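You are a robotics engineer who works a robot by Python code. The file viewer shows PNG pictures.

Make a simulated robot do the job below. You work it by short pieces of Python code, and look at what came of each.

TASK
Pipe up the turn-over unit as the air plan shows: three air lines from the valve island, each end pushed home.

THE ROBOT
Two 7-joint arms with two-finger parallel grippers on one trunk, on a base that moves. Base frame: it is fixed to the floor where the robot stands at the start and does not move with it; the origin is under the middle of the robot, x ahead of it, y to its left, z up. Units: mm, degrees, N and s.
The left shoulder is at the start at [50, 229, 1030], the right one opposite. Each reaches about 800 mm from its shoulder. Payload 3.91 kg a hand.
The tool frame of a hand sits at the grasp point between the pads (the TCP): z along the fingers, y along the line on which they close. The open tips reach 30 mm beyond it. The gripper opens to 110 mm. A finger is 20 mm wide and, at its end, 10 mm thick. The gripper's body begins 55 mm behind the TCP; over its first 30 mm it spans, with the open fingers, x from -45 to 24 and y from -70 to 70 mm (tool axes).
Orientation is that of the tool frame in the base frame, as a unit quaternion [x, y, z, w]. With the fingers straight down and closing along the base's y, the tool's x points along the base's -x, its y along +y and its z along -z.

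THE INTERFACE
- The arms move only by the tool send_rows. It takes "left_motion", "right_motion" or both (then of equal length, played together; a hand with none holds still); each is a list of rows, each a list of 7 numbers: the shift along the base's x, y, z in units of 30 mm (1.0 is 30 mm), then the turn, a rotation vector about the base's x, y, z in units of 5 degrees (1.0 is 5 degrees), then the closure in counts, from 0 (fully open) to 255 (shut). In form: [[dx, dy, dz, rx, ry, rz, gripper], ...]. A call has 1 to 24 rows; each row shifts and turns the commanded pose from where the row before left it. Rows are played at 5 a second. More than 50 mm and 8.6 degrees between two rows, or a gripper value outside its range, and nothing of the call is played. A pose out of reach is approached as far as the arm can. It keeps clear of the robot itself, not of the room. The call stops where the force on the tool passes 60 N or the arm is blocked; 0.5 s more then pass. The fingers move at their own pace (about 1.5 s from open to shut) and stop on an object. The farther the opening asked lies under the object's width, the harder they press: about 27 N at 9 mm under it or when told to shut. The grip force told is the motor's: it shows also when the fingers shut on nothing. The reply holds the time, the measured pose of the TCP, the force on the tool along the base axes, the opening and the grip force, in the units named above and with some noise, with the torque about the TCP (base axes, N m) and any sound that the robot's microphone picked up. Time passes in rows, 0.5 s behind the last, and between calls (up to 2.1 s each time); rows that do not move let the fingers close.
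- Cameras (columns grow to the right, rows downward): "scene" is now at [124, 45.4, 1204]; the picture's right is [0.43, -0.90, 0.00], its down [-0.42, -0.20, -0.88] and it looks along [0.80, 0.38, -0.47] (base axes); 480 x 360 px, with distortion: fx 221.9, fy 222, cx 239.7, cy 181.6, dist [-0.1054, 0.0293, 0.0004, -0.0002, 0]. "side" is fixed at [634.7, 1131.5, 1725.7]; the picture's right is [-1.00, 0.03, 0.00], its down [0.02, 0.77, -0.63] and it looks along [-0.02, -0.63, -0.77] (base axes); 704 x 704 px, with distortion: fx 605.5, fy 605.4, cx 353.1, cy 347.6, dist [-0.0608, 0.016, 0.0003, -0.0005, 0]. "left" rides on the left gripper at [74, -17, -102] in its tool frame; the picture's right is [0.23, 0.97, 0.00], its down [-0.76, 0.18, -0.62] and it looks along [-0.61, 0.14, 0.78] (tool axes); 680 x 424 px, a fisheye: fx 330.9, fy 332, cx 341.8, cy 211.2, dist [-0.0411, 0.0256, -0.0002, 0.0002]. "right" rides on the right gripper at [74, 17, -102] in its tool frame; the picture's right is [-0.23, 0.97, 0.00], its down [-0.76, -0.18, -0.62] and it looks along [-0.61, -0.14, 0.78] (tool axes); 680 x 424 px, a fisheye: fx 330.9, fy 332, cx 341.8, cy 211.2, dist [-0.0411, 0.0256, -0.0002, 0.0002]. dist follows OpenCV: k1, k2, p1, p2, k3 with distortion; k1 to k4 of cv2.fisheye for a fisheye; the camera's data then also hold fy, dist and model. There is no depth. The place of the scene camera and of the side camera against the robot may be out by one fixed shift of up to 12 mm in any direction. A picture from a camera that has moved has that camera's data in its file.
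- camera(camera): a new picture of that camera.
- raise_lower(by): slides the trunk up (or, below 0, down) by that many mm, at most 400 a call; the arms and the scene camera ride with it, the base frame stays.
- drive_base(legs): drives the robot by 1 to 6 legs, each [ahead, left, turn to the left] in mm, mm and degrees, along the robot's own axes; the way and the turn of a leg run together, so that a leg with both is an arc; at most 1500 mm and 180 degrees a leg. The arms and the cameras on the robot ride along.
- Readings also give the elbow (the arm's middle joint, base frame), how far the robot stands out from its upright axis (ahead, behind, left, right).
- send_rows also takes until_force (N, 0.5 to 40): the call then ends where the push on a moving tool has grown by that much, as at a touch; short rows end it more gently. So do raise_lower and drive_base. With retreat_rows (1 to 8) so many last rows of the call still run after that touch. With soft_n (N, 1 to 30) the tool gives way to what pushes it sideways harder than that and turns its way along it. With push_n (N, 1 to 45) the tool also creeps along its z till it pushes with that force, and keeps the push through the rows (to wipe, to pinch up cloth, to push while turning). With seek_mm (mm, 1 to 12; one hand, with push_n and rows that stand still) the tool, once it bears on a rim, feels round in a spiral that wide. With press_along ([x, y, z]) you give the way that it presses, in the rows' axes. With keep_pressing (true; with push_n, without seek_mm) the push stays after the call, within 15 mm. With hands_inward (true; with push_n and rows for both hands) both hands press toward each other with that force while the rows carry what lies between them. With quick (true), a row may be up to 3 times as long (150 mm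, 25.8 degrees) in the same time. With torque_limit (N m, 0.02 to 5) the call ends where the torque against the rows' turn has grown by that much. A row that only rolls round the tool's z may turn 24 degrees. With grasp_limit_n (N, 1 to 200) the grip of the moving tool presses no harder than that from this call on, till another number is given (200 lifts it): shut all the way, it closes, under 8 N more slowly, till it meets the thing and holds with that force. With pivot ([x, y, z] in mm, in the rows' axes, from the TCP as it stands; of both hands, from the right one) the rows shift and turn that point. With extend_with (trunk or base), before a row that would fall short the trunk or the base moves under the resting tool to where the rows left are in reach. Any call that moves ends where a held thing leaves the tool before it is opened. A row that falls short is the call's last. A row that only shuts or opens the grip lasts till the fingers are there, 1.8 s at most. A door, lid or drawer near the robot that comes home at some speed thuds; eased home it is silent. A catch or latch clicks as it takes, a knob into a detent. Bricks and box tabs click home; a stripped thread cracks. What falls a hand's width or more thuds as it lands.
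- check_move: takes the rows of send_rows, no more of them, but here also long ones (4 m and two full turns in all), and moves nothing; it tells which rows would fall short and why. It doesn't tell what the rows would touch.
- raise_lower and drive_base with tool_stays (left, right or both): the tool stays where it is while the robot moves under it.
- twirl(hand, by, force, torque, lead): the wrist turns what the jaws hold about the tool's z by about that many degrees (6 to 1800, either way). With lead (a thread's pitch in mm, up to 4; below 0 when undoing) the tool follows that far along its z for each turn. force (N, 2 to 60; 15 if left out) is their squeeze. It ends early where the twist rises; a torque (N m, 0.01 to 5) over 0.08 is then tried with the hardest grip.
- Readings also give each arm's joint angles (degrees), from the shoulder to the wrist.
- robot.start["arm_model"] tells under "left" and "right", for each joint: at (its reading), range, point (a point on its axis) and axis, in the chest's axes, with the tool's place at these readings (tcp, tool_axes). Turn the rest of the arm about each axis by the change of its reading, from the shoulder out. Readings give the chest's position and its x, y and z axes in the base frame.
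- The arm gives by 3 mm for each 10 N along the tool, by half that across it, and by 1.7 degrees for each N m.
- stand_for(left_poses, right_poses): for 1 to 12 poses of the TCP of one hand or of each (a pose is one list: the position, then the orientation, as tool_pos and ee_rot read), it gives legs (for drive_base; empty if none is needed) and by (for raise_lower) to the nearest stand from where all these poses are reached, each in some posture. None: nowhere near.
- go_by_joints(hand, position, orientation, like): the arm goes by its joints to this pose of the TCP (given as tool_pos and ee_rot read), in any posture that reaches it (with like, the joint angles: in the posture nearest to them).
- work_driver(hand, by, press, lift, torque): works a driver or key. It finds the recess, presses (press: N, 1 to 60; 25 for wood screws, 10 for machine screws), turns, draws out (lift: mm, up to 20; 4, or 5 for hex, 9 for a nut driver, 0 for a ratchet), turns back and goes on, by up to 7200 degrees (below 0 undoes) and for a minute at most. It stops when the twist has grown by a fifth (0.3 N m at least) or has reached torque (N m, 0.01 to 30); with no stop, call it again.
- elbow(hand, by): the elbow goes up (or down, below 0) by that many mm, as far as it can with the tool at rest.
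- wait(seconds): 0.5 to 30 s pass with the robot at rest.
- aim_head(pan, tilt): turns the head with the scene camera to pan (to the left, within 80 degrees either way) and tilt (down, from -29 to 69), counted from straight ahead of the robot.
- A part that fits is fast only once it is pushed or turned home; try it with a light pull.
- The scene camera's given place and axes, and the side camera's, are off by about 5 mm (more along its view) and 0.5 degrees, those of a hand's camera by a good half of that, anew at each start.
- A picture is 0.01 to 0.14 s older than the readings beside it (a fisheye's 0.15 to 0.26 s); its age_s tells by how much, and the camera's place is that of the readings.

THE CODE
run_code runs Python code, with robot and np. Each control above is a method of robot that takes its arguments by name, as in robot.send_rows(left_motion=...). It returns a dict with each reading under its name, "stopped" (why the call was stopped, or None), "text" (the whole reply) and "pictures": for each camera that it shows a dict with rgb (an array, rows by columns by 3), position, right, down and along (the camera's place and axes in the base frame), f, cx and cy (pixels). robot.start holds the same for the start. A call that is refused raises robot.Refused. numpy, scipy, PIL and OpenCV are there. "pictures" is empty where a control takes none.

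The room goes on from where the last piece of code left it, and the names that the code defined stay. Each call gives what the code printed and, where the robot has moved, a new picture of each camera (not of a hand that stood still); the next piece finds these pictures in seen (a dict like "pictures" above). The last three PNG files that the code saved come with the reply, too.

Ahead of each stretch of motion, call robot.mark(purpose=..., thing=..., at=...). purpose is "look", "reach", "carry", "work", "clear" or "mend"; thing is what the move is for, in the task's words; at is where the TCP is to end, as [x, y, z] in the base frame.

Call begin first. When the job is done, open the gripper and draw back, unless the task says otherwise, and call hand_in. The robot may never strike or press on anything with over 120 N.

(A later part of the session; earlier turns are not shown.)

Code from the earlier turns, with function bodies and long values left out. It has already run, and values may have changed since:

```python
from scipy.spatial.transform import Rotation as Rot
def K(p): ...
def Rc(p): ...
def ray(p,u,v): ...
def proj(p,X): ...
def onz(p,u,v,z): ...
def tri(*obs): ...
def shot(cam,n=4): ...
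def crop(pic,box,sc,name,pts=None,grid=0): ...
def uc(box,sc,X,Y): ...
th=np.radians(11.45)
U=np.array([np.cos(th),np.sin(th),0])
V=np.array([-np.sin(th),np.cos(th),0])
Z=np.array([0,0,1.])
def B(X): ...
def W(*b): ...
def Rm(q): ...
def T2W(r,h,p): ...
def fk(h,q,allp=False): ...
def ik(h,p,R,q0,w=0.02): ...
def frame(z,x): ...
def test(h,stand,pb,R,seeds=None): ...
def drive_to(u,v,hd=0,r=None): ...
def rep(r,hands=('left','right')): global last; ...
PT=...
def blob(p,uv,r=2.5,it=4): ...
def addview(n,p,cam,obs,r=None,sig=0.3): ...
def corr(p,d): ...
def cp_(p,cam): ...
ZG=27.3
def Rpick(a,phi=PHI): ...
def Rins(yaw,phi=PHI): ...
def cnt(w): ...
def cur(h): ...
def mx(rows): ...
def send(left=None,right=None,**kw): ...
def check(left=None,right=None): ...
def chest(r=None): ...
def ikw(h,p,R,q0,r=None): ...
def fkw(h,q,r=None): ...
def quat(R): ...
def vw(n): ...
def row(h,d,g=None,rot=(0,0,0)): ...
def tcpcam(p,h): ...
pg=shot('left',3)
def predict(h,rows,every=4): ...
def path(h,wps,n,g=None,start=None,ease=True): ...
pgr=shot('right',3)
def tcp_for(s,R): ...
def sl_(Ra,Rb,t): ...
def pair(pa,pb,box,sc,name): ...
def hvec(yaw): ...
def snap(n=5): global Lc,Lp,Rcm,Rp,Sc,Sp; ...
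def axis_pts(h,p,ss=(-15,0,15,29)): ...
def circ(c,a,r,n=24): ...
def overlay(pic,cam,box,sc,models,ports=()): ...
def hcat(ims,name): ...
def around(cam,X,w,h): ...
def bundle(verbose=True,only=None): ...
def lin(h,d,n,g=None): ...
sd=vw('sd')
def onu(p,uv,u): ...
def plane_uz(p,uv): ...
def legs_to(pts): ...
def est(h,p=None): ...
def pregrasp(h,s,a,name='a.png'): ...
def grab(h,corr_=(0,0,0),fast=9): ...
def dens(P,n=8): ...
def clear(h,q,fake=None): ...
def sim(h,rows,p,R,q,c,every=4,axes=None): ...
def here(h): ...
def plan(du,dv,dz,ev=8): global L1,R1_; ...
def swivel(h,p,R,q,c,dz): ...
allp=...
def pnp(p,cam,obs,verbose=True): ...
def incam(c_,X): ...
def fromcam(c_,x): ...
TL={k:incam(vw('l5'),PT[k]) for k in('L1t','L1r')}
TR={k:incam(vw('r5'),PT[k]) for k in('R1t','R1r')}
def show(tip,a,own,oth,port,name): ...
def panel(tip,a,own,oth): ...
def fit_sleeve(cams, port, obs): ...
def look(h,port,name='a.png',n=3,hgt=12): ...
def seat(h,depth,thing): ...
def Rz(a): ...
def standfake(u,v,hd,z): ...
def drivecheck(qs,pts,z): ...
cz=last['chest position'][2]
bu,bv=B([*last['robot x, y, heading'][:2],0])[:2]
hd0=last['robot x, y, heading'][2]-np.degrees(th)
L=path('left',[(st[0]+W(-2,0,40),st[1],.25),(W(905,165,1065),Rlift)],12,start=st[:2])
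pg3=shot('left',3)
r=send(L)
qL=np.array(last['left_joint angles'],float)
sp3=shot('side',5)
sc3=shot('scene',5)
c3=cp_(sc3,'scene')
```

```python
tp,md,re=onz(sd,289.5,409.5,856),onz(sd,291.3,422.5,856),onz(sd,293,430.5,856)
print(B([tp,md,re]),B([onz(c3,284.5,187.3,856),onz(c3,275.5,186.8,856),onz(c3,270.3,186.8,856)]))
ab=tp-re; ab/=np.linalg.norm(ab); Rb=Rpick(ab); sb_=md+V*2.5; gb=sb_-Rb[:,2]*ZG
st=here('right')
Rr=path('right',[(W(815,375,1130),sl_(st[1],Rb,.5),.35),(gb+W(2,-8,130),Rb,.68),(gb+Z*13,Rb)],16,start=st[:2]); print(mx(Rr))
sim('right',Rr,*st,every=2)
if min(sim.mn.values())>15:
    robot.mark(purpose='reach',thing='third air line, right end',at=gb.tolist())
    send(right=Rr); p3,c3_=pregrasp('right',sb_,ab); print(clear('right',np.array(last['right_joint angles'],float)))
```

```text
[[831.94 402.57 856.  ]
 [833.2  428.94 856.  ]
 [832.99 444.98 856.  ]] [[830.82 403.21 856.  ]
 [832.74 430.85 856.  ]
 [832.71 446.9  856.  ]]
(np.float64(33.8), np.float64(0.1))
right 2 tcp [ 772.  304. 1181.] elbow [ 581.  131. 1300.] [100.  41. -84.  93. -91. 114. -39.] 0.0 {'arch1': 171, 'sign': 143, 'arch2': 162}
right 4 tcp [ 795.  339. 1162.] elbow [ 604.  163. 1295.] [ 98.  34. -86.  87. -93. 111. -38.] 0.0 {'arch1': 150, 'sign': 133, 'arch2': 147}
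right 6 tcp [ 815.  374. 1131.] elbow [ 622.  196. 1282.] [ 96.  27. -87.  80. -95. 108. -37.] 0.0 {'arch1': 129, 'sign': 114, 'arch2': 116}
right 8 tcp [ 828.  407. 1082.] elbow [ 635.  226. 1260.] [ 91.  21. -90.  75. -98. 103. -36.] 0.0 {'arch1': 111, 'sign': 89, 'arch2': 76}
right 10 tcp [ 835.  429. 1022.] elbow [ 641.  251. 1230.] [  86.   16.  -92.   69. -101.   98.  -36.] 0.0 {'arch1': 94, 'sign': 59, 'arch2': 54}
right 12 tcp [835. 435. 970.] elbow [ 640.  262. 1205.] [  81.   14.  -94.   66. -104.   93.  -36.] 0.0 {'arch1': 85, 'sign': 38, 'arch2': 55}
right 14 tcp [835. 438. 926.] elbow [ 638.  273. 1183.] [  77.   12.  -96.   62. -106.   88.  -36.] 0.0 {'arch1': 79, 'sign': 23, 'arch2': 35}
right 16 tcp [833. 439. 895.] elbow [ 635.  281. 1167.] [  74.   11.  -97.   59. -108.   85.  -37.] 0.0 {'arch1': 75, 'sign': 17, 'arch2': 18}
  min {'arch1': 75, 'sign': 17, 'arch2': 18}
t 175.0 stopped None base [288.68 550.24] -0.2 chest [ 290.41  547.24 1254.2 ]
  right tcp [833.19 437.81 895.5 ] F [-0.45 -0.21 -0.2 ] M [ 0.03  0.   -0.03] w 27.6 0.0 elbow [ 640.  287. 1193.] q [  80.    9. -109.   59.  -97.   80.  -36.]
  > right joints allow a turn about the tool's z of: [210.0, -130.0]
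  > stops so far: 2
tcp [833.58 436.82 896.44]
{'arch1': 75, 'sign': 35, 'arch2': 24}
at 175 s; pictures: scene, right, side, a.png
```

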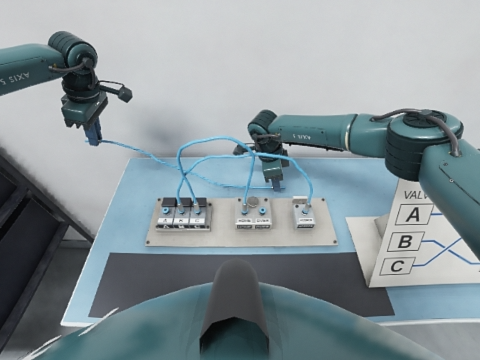

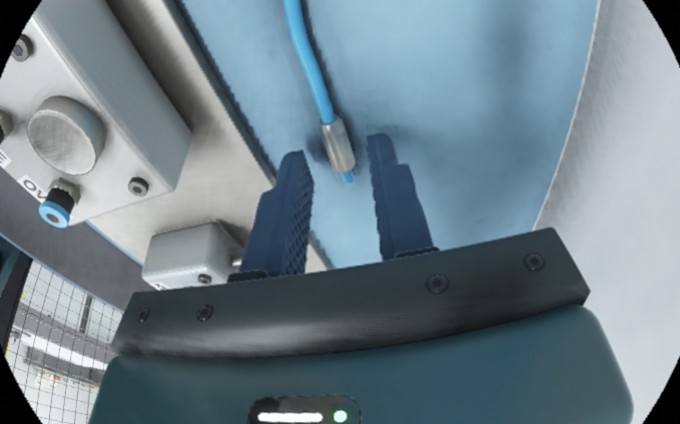

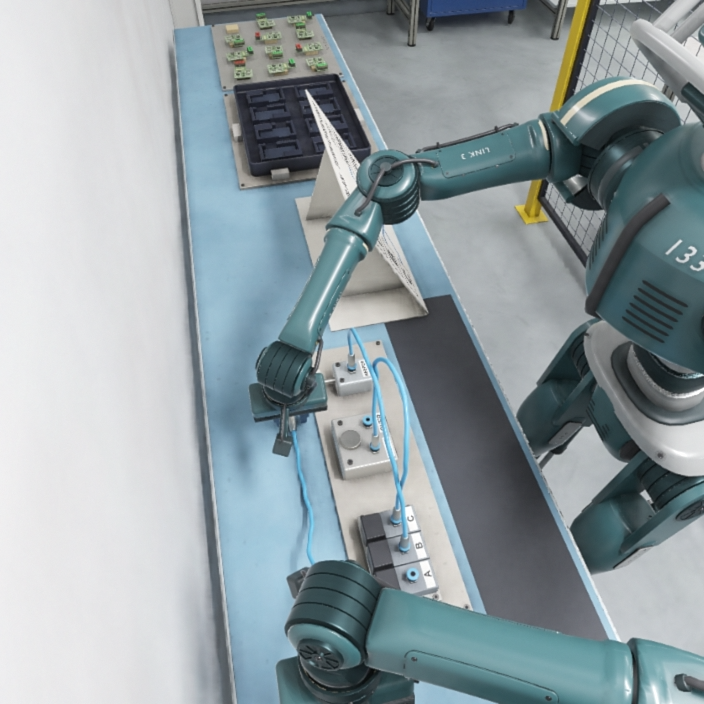

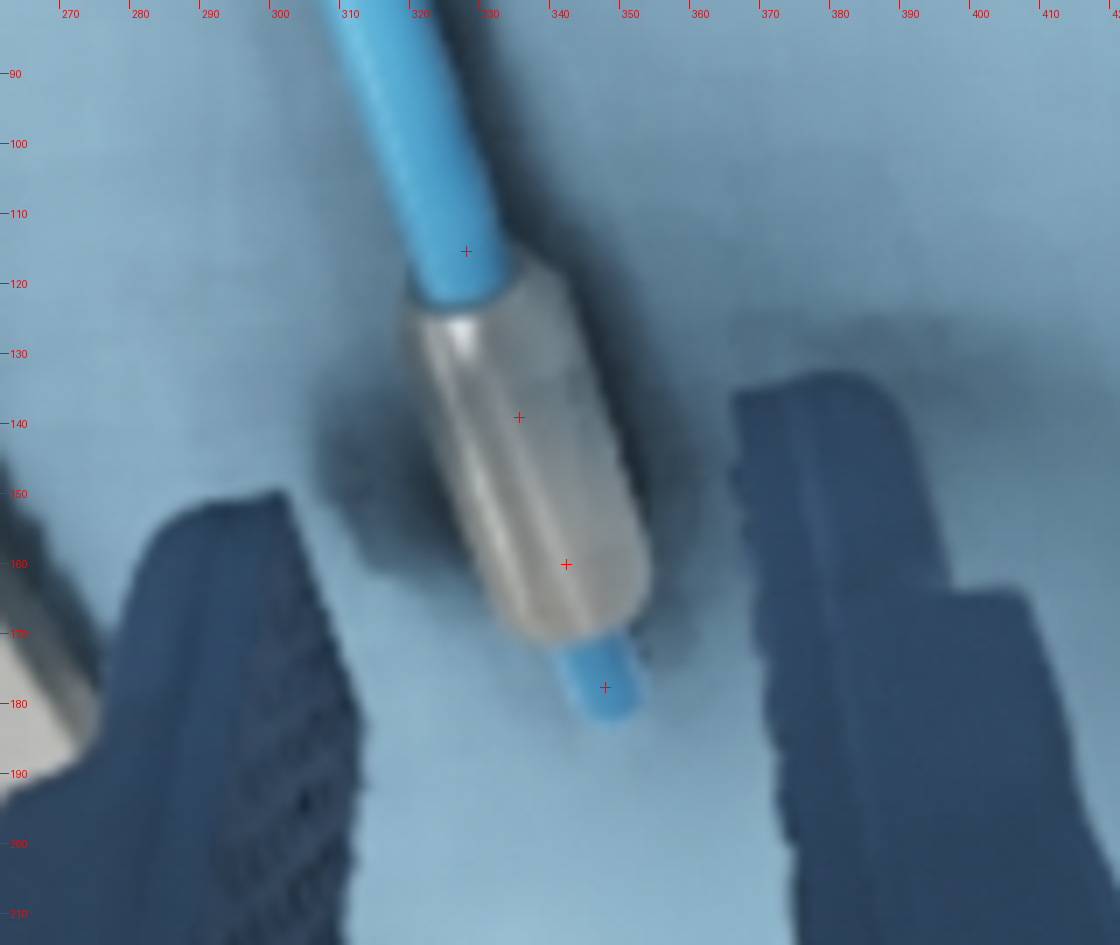

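```python
pgr3=grab('right',V*2.5-U*0.3,fast=10)
pair(pgr,pgr3,(300,110,380,220),8,'a.png')
stL=here('left'); stR=here('right'); c=stL[3]
YL,YR=-42,35; RL,RR=Rins(YL),Rins(YR)
def Ru(a): return Rot.from_rotvec(U*np.radians(a)).as_matrix()
RL1=Ru(-38)@Rpick(V); RR1=Ru(38)@Rpick(-V)
du,dv=-200,65
L1=path('left',[(stL[0]+W(0,-15,10),sl_(stL[1],RL1,.05),.3),(tcp_for(W(845,800-dv,1125),RL1),RL1)],16,start=stL[:2])
R1_=path('right',[(stR[0]+W(2,0,75),sl_(stR[1],RR1,.05),.3),(tcp_for(W(845,400-dv,1125),RR1),RR1)],16,start=stR[:2])
print(mx(L1),mx(R1_))
eL=sim('left',L1,*stL,every=4); eR=sim('right',R1_,*stR,every=4)
bu,bv=B([*last['robot x, y, heading'][:2],0])[:2]; hd0=last['robot x, y, heading'][2]-np.degrees(th)
drivecheck({'left':eL[2],'right':eR[2]},[(bu,bv,hd0),(bu+du,bv+dv,0)],c[2])
d=W(du,dv,0)
for h,e,k,Rt in(('left',eL,'A',RL),('right',eR,'O',RR)):
    t_=tcp_for(PT[k]+Z*46,Rt)
    rows=path(h,[(t_+W(-60,0,50),sl_(e[1],Rt,.85),.65),(t_,Rt)],20,start=(e[0]+d,e[1])); sim(h,rows,e[0]+d,e[1],e[2],c+d,every=4)
```

```text
t 178.9 stopped None base [288.68 550.24] -0.2 chest [ 290.41  547.24 1254.2 ]
  right tcp [832.89 441.34 882.3 ] F [ 0.71  0.98 -0.3 ] M [-0.01  0.    0.  ] w 10.6 26.8 elbow [ 645.  293. 1184.] q [  78.    8. -109.   56.  -98.   78.  -36.]
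  > right joints allow a turn about the tool's z of: [210.0, -130.0]
  > a touch in row 13; it went on from row 15
  > stops so far: 2
[833.56 440.41 881.97]
(np.float64(19.3), np.float64(4.1)) (np.float64(24.9), np.float64(4.0))
left 4 tcp [ 838.  896. 1070.] elbow [ 570.  985. 1274.] [ 96.  46. -99.  77. -97.  93. -59.] 0.0 {'arch1': 164, 'sign': 530, 'arch2': 175}
left 8 tcp [ 839.  866. 1087.] elbow [ 568.  987. 1274.] [ 95.  47. -95.  76. -89.  92. -60.] 0.0 {'arch1': 171, 'sign': 525, 'arch2': 188}
left 12 tcp [ 842.  804. 1120.] elbow [ 575.  979. 1274.] [ 95.  45. -88.  75. -77.  90. -59.] 0.0 {'arch1': 185, 'sign': 509, 'arch2': 210}
left 16 tcp [ 845.  746. 1150.] elbow [ 587.  965. 1274.] [ 94.  41. -84.  74. -70.  87. -56.] 0.0 {'arch1': 168, 'sign': 491, 'arch2': 195}
  min {'arch1': 163, 'sign': 491, 'arch2': 174}
right 4 tcp [835. 440. 932.] elbow [ 645.  275. 1214.] [  84.   11. -107.   63.  -96.   82.  -35.] 0.0 {'arch1': 79, 'sign': 47, 'arch2': 46}
right 8 tcp [ 838.  429. 1010.] elbow [ 635.  222. 1249.] [  90.   21. -100.   73.  -89.   83.  -38.] 0.0 {'arch1': 106, 'sign': 79, 'arch2': 56}
right 12 tcp [ 842.  377. 1092.] elbow [ 603.  153. 1268.] [ 93.  36. -91.  77. -78.  83. -49.] 0.0 {'arch1': 171, 'sign': 109, 'arch2': 119}
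right 16 tcp [ 845.  324. 1150.] elbow [ 578.  120. 1276.] [ 95.  43. -84.  73. -69.  88. -59.] 0.0 {'arch1': 252, 'sign': 129, 'arch2': 195}
  min {'arch1': 74, 'sign': 34, 'arch2': 21}
drive left (np.float64(88.67576150353386), np.float64(615.2449951797424), 0) {'arch1': 158, 'sign': 494, 'arch2': 193} end [ 643.  815. 1150.] max u 843
drive right (np.float64(88.67576150353386), np.float64(615.2449951797424), 0) {'arch1': 171, 'sign': 101, 'arch2': 136} end [ 644.  394. 1150.] max u 843
left 4 tcp [ 640.  789. 1113.] elbow [ 365. 1056. 1245.] [ 87.  48. -82.  85. -72.  69. -47.] 0.0 {'arch1': 163, 'sign': 523, 'arch2': 203}
left 8 tcp [ 637.  764. 1064.] elbow [ 336. 1078. 1207.] [ 76.  54. -82.  97. -78.  42. -36.] 0.0 {'arch1': 145, 'sign': 521, 'arch2': 171}
left 12 tcp [ 637.  751. 1017.] elbow [ 311. 1084. 1162.] [  61.   55.  -81.  102. -103.   13.  -11.] 0.0 {'arch1': 153, 'sign': 515, 'arch2': 156}
left 16 tcp [661. 751. 982.] elbow [ 314. 1066. 1127.] [  52.   50.  -77.   94. -111.    3.   -5.] 0.0 {'arch1': 143, 'sign': 507, 'arch2': 131}
left 20 tcp [697. 751. 963.] elbow [ 343. 1043. 1133.] [  59.   44.  -88.   82. -111.   -7.    1.] 0.0 {'arch1': 123, 'sign': 503, 'arch2': 101}
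  min {'arch1': 123, 'sign': 503, 'arch2': 101}
right 4 tcp [ 640.  419. 1113.] elbow [ 356.  160. 1248.] [ 88.  49. -83.  86. -71.  69. -48.] 0.0 {'arch1': 145, 'sign': 110, 'arch2': 106}
right 8 tcp [ 636.  452. 1064.] elbow [ 329.  140. 1213.] [ 77.  55. -85.  99. -82.  39. -31.] 0.0 {'arch1': 119, 'sign': 111, 'arch2': 79}
right 12 tcp [ 635.  469. 1018.] elbow [ 296.  142. 1136.] [  51.   54.  -70.  105. -129.   19.   12.] 0.0 {'arch1': 127, 'sign': 116, 'arch2': 84}
right 16 tcp [660. 469. 983.] elbow [ 286.  170. 1082.] [  38.   46.  -58.   97. -143.   14.   18.] 0.0 {'arch1': 113, 'sign': 102, 'arch2': 68}
right 20 tcp [695. 469. 963.] elbow [ 300.  197. 1064.] [  38.   40.  -57.   86. -144.    8.   17.] 0.0 {'arch1': 92, 'sign': 95, 'arch2': 39}
  min {'arch1': 92, 'sign': 95, 'arch2': 39}
at 179 s; pictures: scene, right, side, a.png
```

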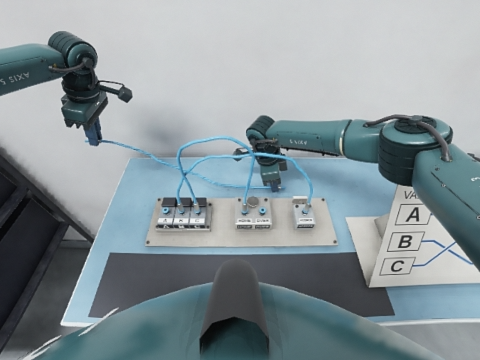

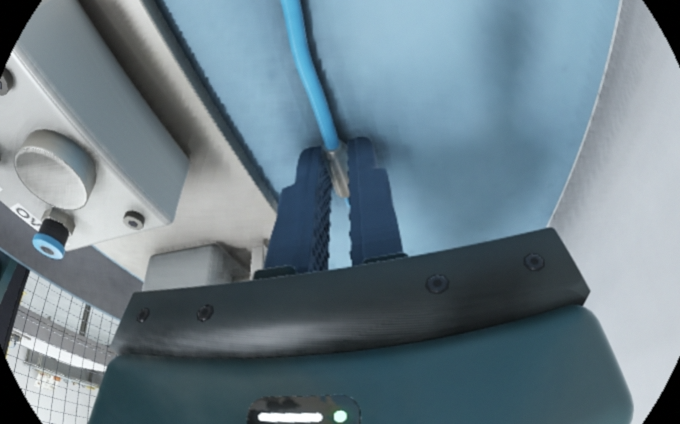

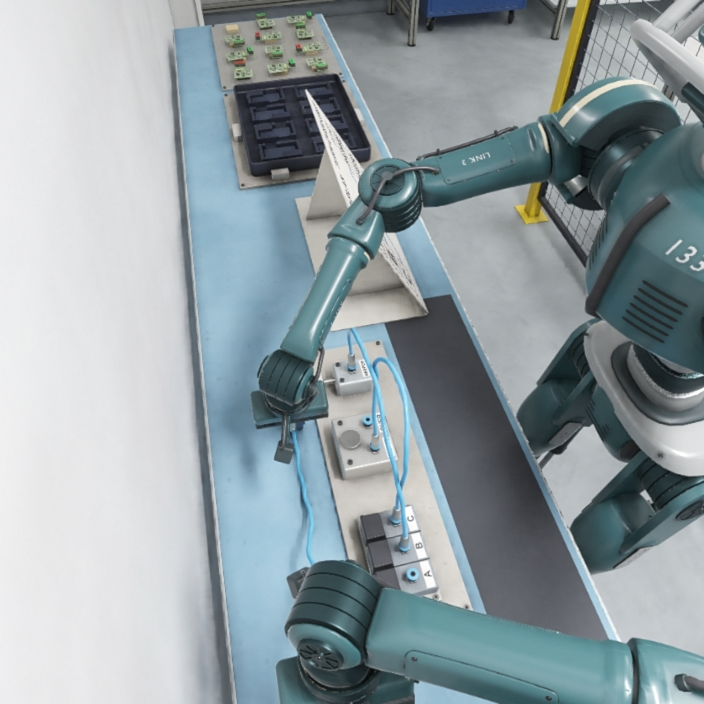

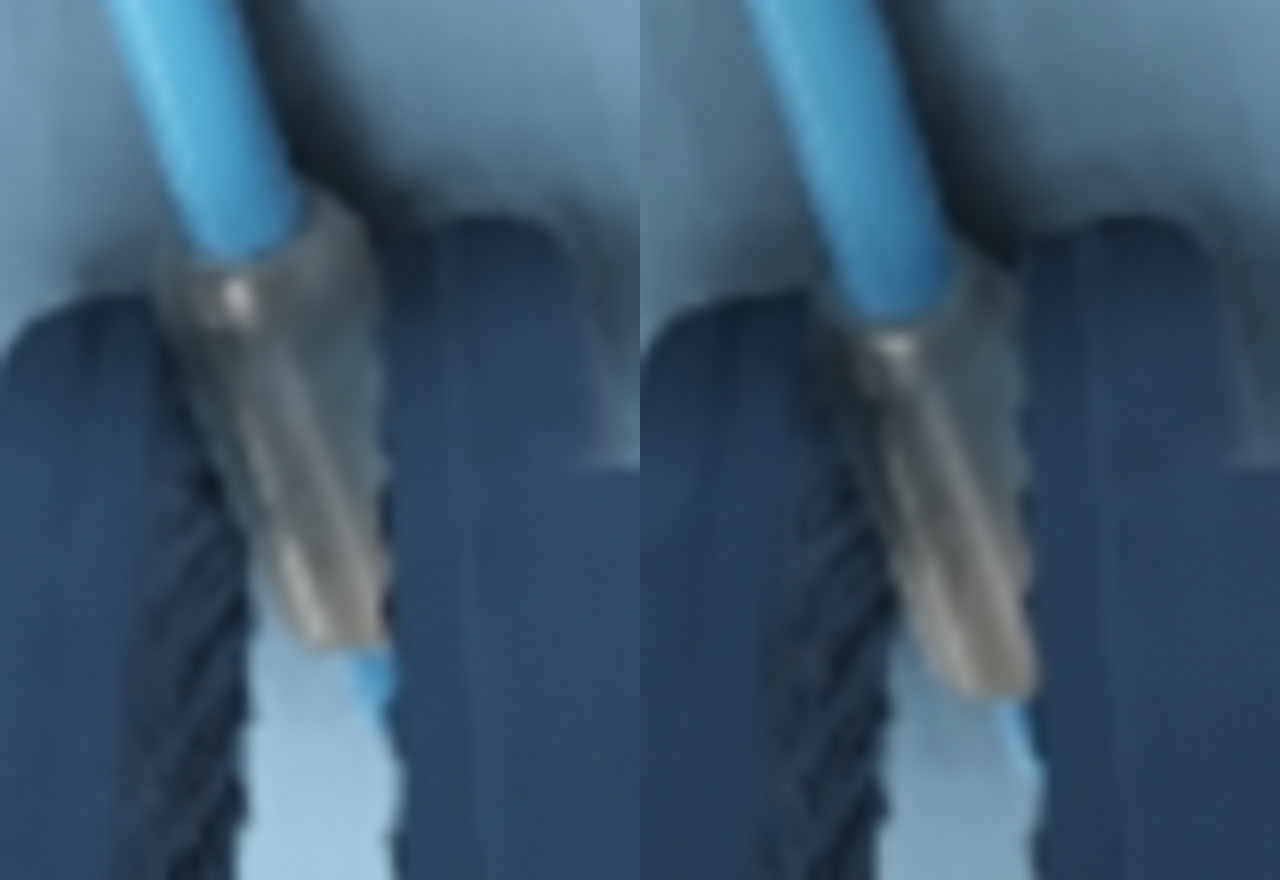

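```python
RL1=Ru(-50)@Rpick(V); RR1=Ru(50)@Rpick(-V)
du,dv=-200,55
L1=path('left',[(stL[0]+W(0,-12,5),sl_(stL[1],RL1,.15),.25),(tcp_for(W(842,835,1085),sl_(stL[1],RL1,.65)),sl_(stL[1],RL1,.65),.62),(tcp_for(W(845,815-dv,1125),RL1),RL1)],17,start=stL[:2])
R1_=path('right',[(stR[0]+W(2,0,62),sl_(stR[1],RR1,.12),.25),(tcp_for(W(840,392,1030),sl_(stR[1],RR1,.62)),sl_(stR[1],RR1,.62),.62),(tcp_for(W(845,402-dv,1125),RR1),RR1)],17,start=stR[:2])
print(mx(L1),mx(R1_))
eL=sim('left',L1,*stL,every=6); m1=min(sim.mn.values()); eR=sim('right',R1_,*stR,every=3); m2=min(sim.mn.values())
drivecheck({'left':eL[2],'right':eR[2]},[(bu,bv,hd0),(bu+du,bv+dv,0)],c[2])
ck=robot.check_move(left_motion=L1,right_motion=R1_)['text']; print(ck)
if 'every row' in ck and min(m1,m2)>10:
    robot.mark(purpose='carry',thing='third air line',at=tcp_for(PT['A']+Z*46,RL).tolist())
    send(L1,R1_)
```

```text
(np.float64(15.3), np.float64(5.0)) (np.float64(27.3), np.float64(5.0))
left 6 tcp [ 839.  886. 1073.] elbow [ 562.  994. 1269.] [ 94.  48. -95.  75. -90.  90. -63.] 0.0 {'arch1': 178, 'sign': 542, 'arch2': 193}
left 12 tcp [ 843.  822. 1124.] elbow [ 561.  995. 1263.] [ 92.  49. -85.  71. -70.  87. -66.] 0.0 {'arch1': 214, 'sign': 554, 'arch2': 235}
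left 17 tcp [ 845.  776. 1147.] elbow [ 567.  989. 1257.] [ 90.  47. -80.  72. -61.  84. -65.] 0.0 {'arch1': 194, 'sign': 546, 'arch2': 218}
  min {'arch1': 167, 'sign': 536, 'arch2': 178}
right 3 tcp [835. 440. 913.] elbow [ 643.  274. 1203.] [  81.   12. -107.   62.  -96.   79.  -36.] 0.0 {'arch1': 80, 'sign': 38, 'arch2': 37}
right 6 tcp [836. 437. 964.] elbow [ 639.  238. 1227.] [  86.   18. -102.   69.  -92.   79.  -37.] 0.0 {'arch1': 95, 'sign': 57, 'arch2': 54}
right 9 tcp [ 839.  399. 1032.] elbow [ 612.  169. 1245.] [ 88.  32. -94.  77. -83.  78. -46.] 0.0 {'arch1': 132, 'sign': 77, 'arch2': 76}
right 12 tcp [ 842.  366. 1090.] elbow [ 588.  132. 1252.] [ 89.  40. -87.  77. -73.  79. -55.] 0.0 {'arch1': 193, 'sign': 98, 'arch2': 130}
right 15 tcp [ 844.  342. 1131.] elbow [ 575.  115. 1255.] [ 90.  44. -82.  74. -65.  82. -61.] 0.0 {'arch1': 234, 'sign': 110, 'arch2': 174}
right 17 tcp [ 845.  331. 1147.] elbow [ 570.  110. 1256.] [ 90.  46. -80.  72. -62.  83. -63.] 0.0 {'arch1': 253, 'sign': 114, 'arch2': 193}
  min {'arch1': 75, 'sign': 33, 'arch2': 21}
drive left (np.float64(88.67576150353386), np.float64(605.2449951797424), 0) {'arch1': 187, 'sign': 548, 'arch2': 217} end [ 643.  835. 1147.] max u 843
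drive right (np.float64(88.67576150353386), np.float64(605.2449951797424), 0) {'arch1': 179, 'sign': 80, 'arch2': 137} end [ 644.  391. 1147.] max u 843
every row is in reach
t 182.8 stopped None base [288.68 550.24] -0.2 chest [ 290.39  547.14 1254.2 ]
  left tcp [ 845.1   775.16 1147.9 ] F [ 0.43 -0.39 -0.8 ] M [ 0.   -0.04 -0.03] w 10.4 27.4 elbow [ 566.  989. 1252.] q [ 89.  47. -79.  71. -62.  84. -64.]
  right tcp [ 843.21  332.63 1147.4 ] F [-0.2   0.04  0.6 ] M [ 0.   -0.03 -0.05] w 10.6 26.9 elbow [ 570.  111. 1250.] q [ 89.  46. -78.  72. -63.  84. -62.]
  > left joints allow a turn about the tool's z of: [110.0, -260.0]
  > right joints allow a turn about the tool's z of: [260.0, -110.0]
  > stops so far: 2
at 183 s; pictures: scene, right, left, side
```

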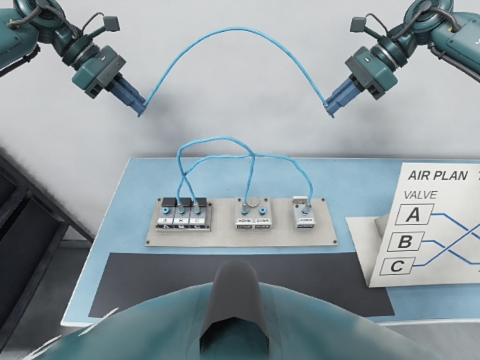

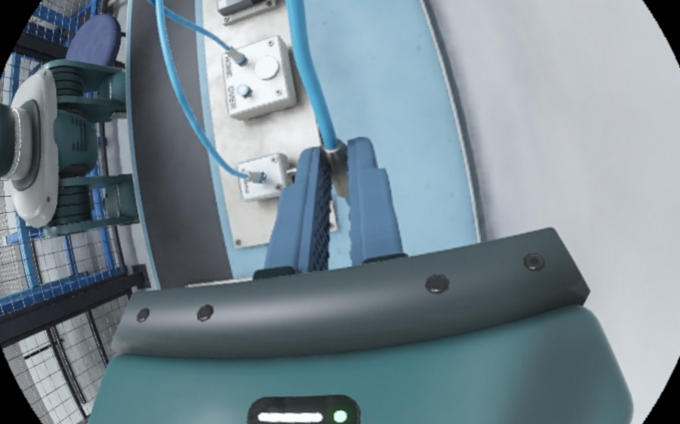

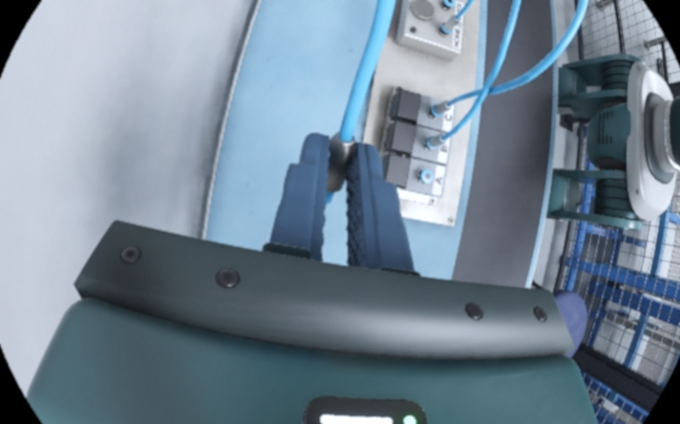

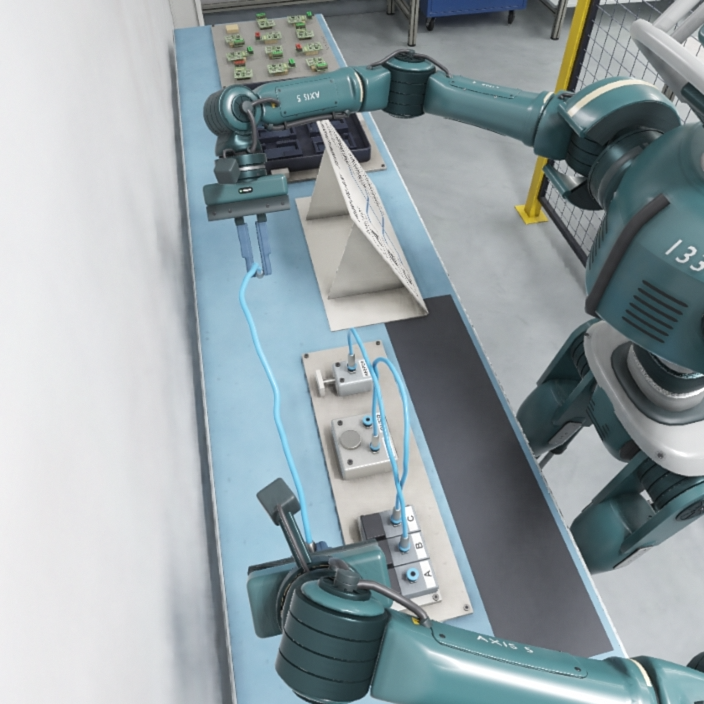

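```python
stL=here('left'); stR=here('right'); c=stL[3]
YL,YR=-40,36; RL,RR=Rins(YL),Rins(YR)
du,dv,dz=-200,60,-100; d=W(du,dv,dz)
for h,e,k,Rt in(('left',stL,'A',RL),('right',stR,'O',RR)):
    print([clear(h,e[2],{'chest position':c+W(du,dv,z),'chest axes':last['chest axes']}) for z in(-50,dz)])
    t_=tcp_for(PT[k]+Z*46,Rt)
    rows=path(h,[(t_+W(-45,0,30),sl_(e[1],Rt,.85),.65),(t_,Rt)],16,start=(e[0]+d,e[1])); s_=sim(h,rows,e[0]+d,e[1],e[2],c+d,every=4)
    rows=path(h,[(t_-Z*30,Rt)],3,start=s_[:2]); sim(h,rows,*s_,c+d,every=3)
```

```text
[{'arch1': 189, 'sign': 568, 'arch2': 223}, {'arch1': 165, 'sign': 559, 'arch2': 199}]
left 4 tcp [ 647.  795. 1031.] elbow [ 346. 1068. 1132.] [ 83.  52. -77.  85. -63.  63. -52.] 0.0 {'arch1': 149, 'sign': 543, 'arch2': 173}
left 8 tcp [ 649.  756. 1006.] elbow [ 322. 1085. 1109.] [ 75.  57. -81. 101. -77.  29. -29.] 0.0 {'arch1': 140, 'sign': 523, 'arch2': 147}
left 12 tcp [663. 751. 980.] elbow [ 312. 1079. 1063.] [  60.   55.  -72.  103. -117.   15.    8.] 0.0 {'arch1': 141, 'sign': 505, 'arch2': 129}
left 16 tcp [696. 751. 963.] elbow [ 323. 1058. 1035.] [  54.   49.  -67.   96. -125.   12.   12.] 0.0 {'arch1': 121, 'sign': 500, 'arch2': 100}
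  min {'arch1': 121, 'sign': 500, 'arch2': 100}
left 3 tcp [696. 751. 933.] elbow [ 321. 1053. 1024.] [  52.   48.  -68.   93. -126.    9.   11.] 0.0 {'arch1': 125, 'sign': 500, 'arch2': 98}
  min {'arch1': 122, 'sign': 500, 'arch2': 98}
[{'arch1': 156, 'sign': 69, 'arch2': 103}, {'arch1': 131, 'sign': 56, 'arch2': 72}]
right 4 tcp [ 645.  429. 1031.] elbow [ 346.  147. 1131.] [ 83.  51. -77.  87. -65.  61. -49.] 0.0 {'arch1': 117, 'sign': 67, 'arch2': 56}
right 8 tcp [ 648.  464. 1006.] elbow [ 322.  131. 1110.] [ 75.  56. -82. 103. -87.  27. -18.] 0.0 {'arch1': 110, 'sign': 91, 'arch2': 58}
right 12 tcp [662. 469. 981.] elbow [ 309.  143. 1041.] [  54.   52.  -65.  105. -132.   21.   20.] 0.0 {'arch1': 111, 'sign': 96, 'arch2': 62}
right 16 tcp [695. 469. 963.] elbow [ 317.  167. 1011.] [  49.   46.  -59.   98. -141.   19.   24.] 0.0 {'arch1': 93, 'sign': 92, 'arch2': 37}
  min {'arch1': 93, 'sign': 58, 'arch2': 37}
right 3 tcp [695. 469. 933.] elbow [313. 173. 997.] [  45.   44.  -59.   95. -143.   15.   23.] 0.0 {'arch1': 96, 'sign': 85, 'arch2': 36}
  min {'arch1': 94, 'sign': 85, 'arch2': 36}
at 183 s; pictures: none, as the robot has not moved
```

```python
r=rep(robot.drive_base(legs=legs_to([(90,610,0)])))
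if r['stopped'] is None:
    rep(robot.raise_lower(by=-105))
print(clear('right',np.array(last['right_joint angles'],float)))
```

```text
t 184.7 stopped None base [ 95.62 608.12] -0.1 chest [  91.62  607.5  1253.7 ]
  left tcp [ 646.85  835.11 1147.3 ] F [ 1.1   0.39 -0.3 ] M [ 0.02 -0.05  0.01] w 10.4 27.2 elbow [ 370. 1046. 1254.] q [ 89.  47. -79.  71. -62.  85. -64.]
  right tcp [ 646.13  393.26 1146.5 ] F [ 0.66 -0.75 -0.9 ] M [-0.04  0.03 -0.05] w 10.6 27.1 elbow [ 372.  173. 1252.] q [ 89.  45. -78.  72. -63.  84. -62.]
  > stops so far: 2
t 186.9 stopped None base [ 95.25 608.3 ] -0.1 chest [  91.17  607.29 1149.7 ]
  left tcp [ 645.97  835.8  1043.3 ] F [-0.06  0.22 -0.2 ] M [-0.02  0.05  0.02] w 10.4 26.9 elbow [ 367. 1050. 1149.] q [ 89.  47. -78.  71. -62.  85. -64.]
  right tcp [ 646.5   392.57 1044.  ] F [ 0.29 -0.57 -0.5 ] M [-0.02 -0.02 -0.01] w 10.6 27.4 elbow [ 372.  174. 1151.] q [ 89.  45. -78.  72. -63.  84. -62.]
  > stops so far: 2
{'arch1': 128, 'sign': 56, 'arch2': 68}
at 187 s; pictures: scene, right, left, side
```

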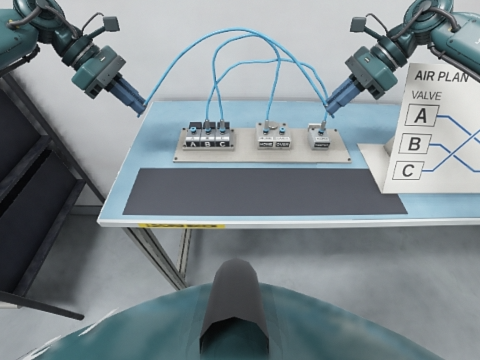

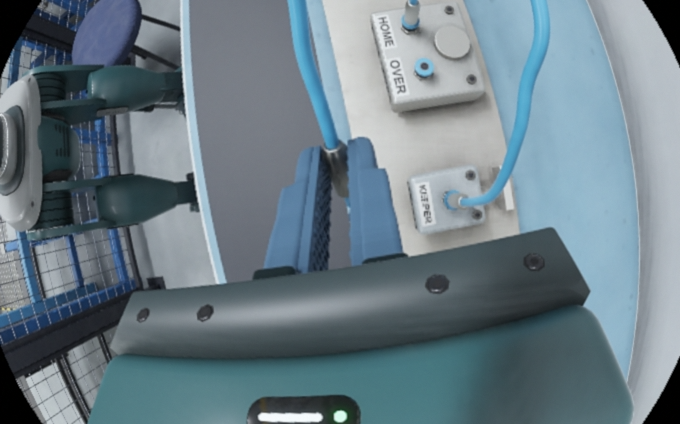

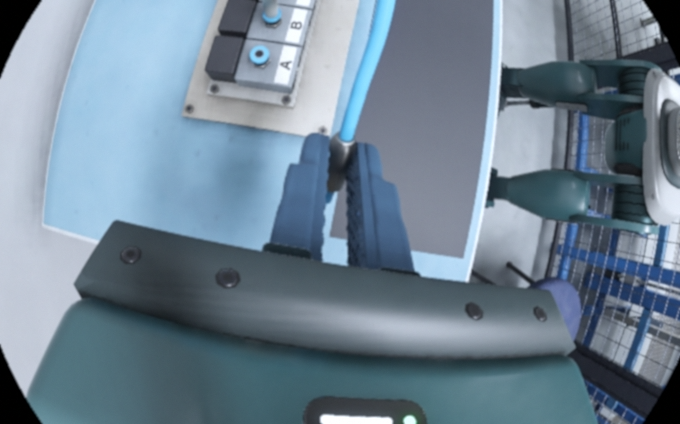

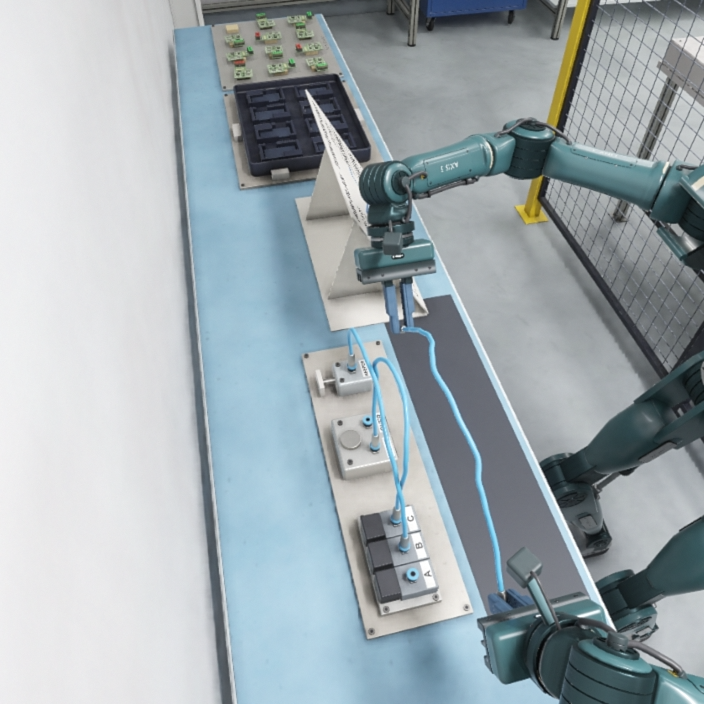

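```python
stL=here('left'); stR=here('right')
tL=tcp_for(PT['A']+Z*44+W(-1.3,1.9,0),RL); tR=tcp_for(PT['O']+Z*44+W(0.6,0.5,0),RR)
L2=path('left',[(tL+W(-42,4,30),sl_(stL[1],RL,.85),.62),(tL,RL)],18,start=stL[:2])
R2=path('right',[(tR+W(-42,-4,30),sl_(stR[1],RR,.85),.62),(tR,RR)],18,start=stR[:2])
print(mx(L2),mx(R2)); sim('left',L2,*stL,every=9); m1=min(sim.mn.values()); sim('right',R2,*stR,every=9); m2=min(sim.mn.values())
ck=robot.check_move(left_motion=L2,right_motion=R2)['text']; print(ck)
if 'every row' in ck and min(m1,m2)>25:
    send(L2,R2); snap()
    crop(Lp,(200,60,600,290),3.5,'a.png',grid=20,pts=proj(Lc,allp)); crop(Rp,(100,60,600,300),3,'b.png',grid=20,pts=proj(Rcm,allp))
```

```text
(np.float64(11.1), np.float64(6.0)) (np.float64(10.3), np.float64(6.3))
left 9 tcp [ 651.  762. 1001.] elbow [ 318. 1088. 1104.] [ 74.  58. -81. 101. -78.  27. -28.] 0.0 {'arch1': 145, 'sign': 528, 'arch2': 149}
left 18 tcp [695. 753. 961.] elbow [ 322. 1060. 1032.] [  55.   50.  -67.   96. -125.   13.   13.] 0.0 {'arch1': 124, 'sign': 502, 'arch2': 102}
  min {'arch1': 124, 'sign': 502, 'arch2': 102}
right 9 tcp [ 651.  460. 1001.] elbow [ 321.  129. 1104.] [ 75.  57. -82. 103. -89.  25. -16.] 0.0 {'arch1': 111, 'sign': 87, 'arch2': 57}
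right 18 tcp [696. 469. 961.] elbow [ 319.  167. 1007.] [  49.   46.  -59.   98. -141.   19.   25.] 0.0 {'arch1': 92, 'sign': 92, 'arch2': 36}
  min {'arch1': 92, 'sign': 55, 'arch2': 36}
every row is in reach
t 191.1 stopped None base [ 95.23 608.2 ] -0.1 chest [  91.36  607.25 1149.4 ]
  left tcp [695.5 751.9 961. ] F [ 0.45 -0.3  -0.9 ] M [-0.01  0.    0.  ] w 10.4 27.4 elbow [ 326. 1060. 1039.] q [  57.   50.  -70.   96. -128.   12.   18.]
  right tcp [695.97 471.12 960.  ] F [ 0.49 -0.1  -1.2 ] M [0.02 0.01 0.01] w 10.6 26.6 elbow [ 324.  165. 1020.] q [  52.   47.  -64.   98. -146.   17.   32.]
  > left joints allow a turn about the tool's z of: [230.0, -230.0]
  > right joints allow a turn about the tool's z of: [220.0, -230.0]
  > stops so far: 2
at 191 s; pictures: scene, right, left, side, a.png, b.png
```

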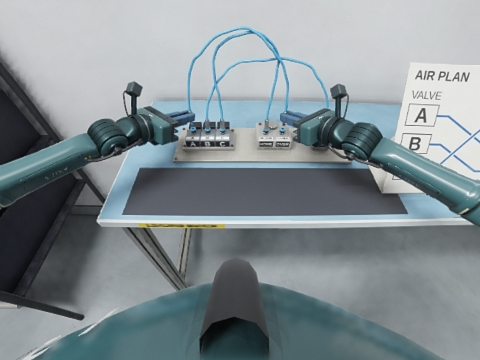

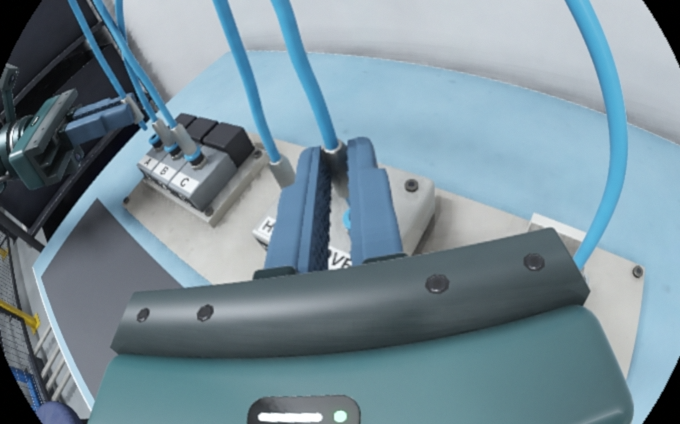

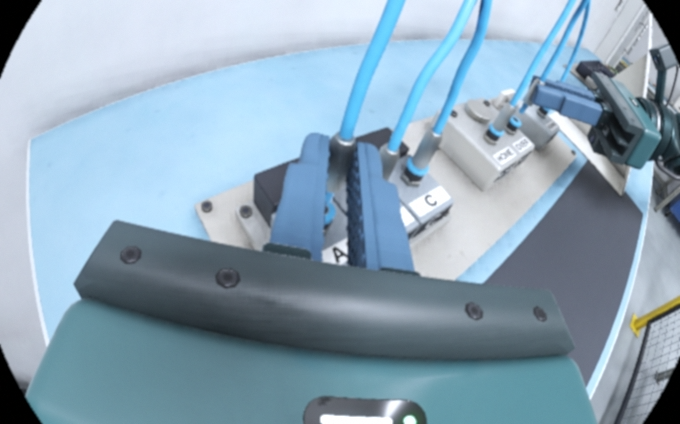

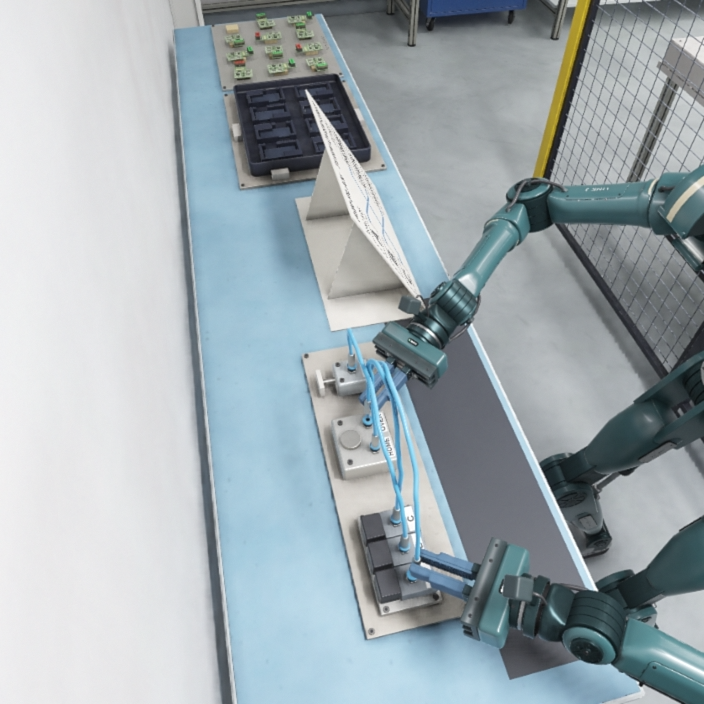

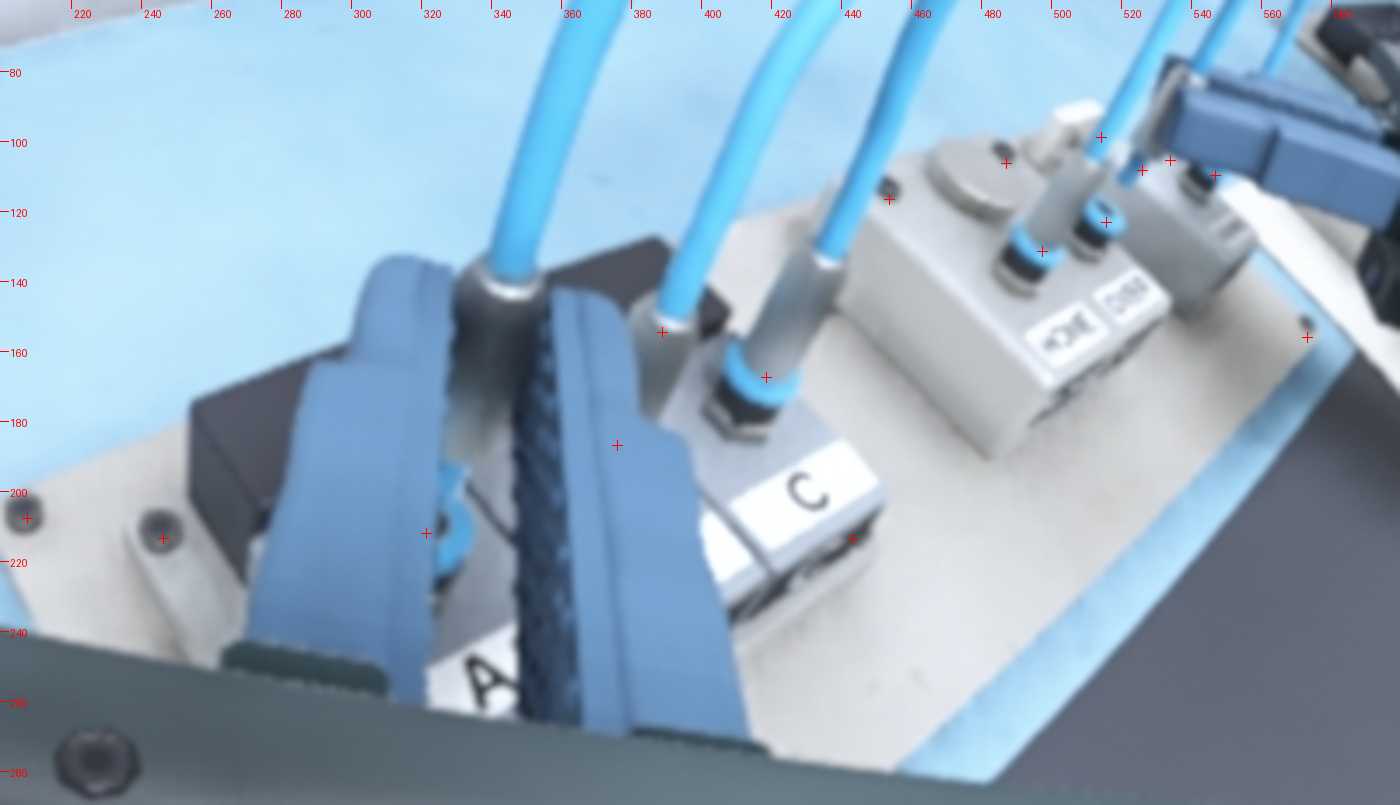

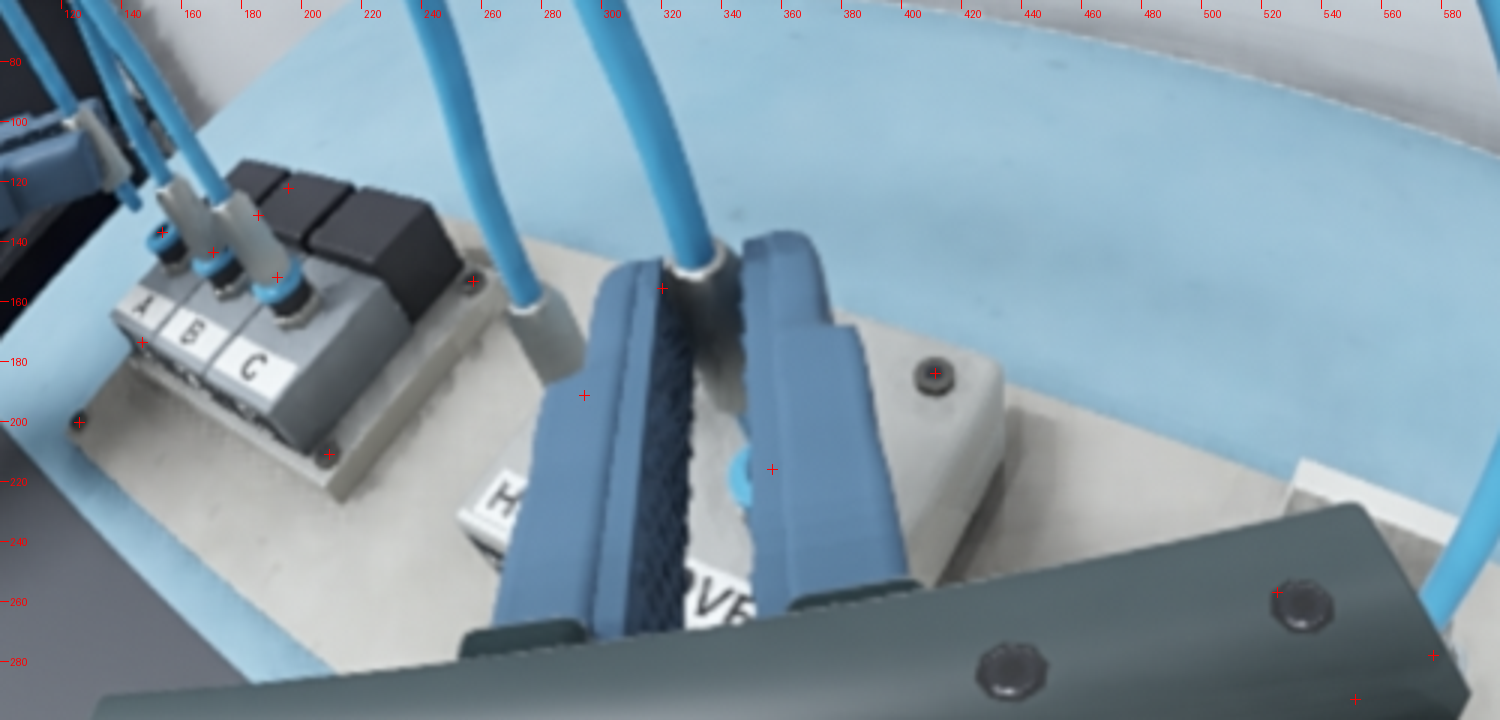

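```python
oL={'t1':blob(Lp,(453.5,113.5),3),'t2':blob(Lp,(486,102.5),2.8),'s1':blob(Lp,(573,152),2.3),'O':blob(Lp,(515,119.5),2.3),'s4':blob(Lp,(206.5,206),5),'v4':blob(Lp,(245.3,211),5)}
oR={'t2':blob(Rp,(411,184.5),5),'v1':blob(Rp,(208.5,211.5),3.5),'v2':blob(Rp,(257,153.5),3.5),'s3':blob(Rp,(126,200),3),'A':blob(Rp,(153.5,138),2.3),'s2':blob(Rp,(637.5,271),4.5)}
lc=pnp(Lp,'left',oL); rc=pnp(Rp,'right',oR)
tipL=fromcam(lc,TL['L1t'])+Z*1.0; tipR=fromcam(rc,TR['R1t'])-Z*4.0
print(B(tipL-PT['A']),B(tipR-PT['O']))
show(tipL,-Z,(Lp,lc),(Rp,rc),'A','a.png'); show(tipR,-Z,(Rp,rc),(Lp,lc),'O','b.png')
```

```text
left [ 0.2   1.48  0.88 -0.19  0.02  0.34] {'t1': [-0.4, -0.7], 't2': [0.1, -0.2], 's1': [0.1, 0.4], 'O': [-0.1, 0.5], 's4': [0.2, -0.2], 'v4': [0.0, 0.4]}
right [ 1.3   0.45  1.71  0.05 -0.2  -0.15] {'t2': [-0.0, -0.2], 'v1': [1.6, 2.0], 'v2': [-0.2, -0.0], 's3': [-0.4, -0.5], 'A': [-0.2, -0.1], 's2': [-0.1, -0.1]}
[-0.96 -0.61  9.54] [ 0.8  -0.53 10.46]
at 191 s; pictures: a.png, b.png
```

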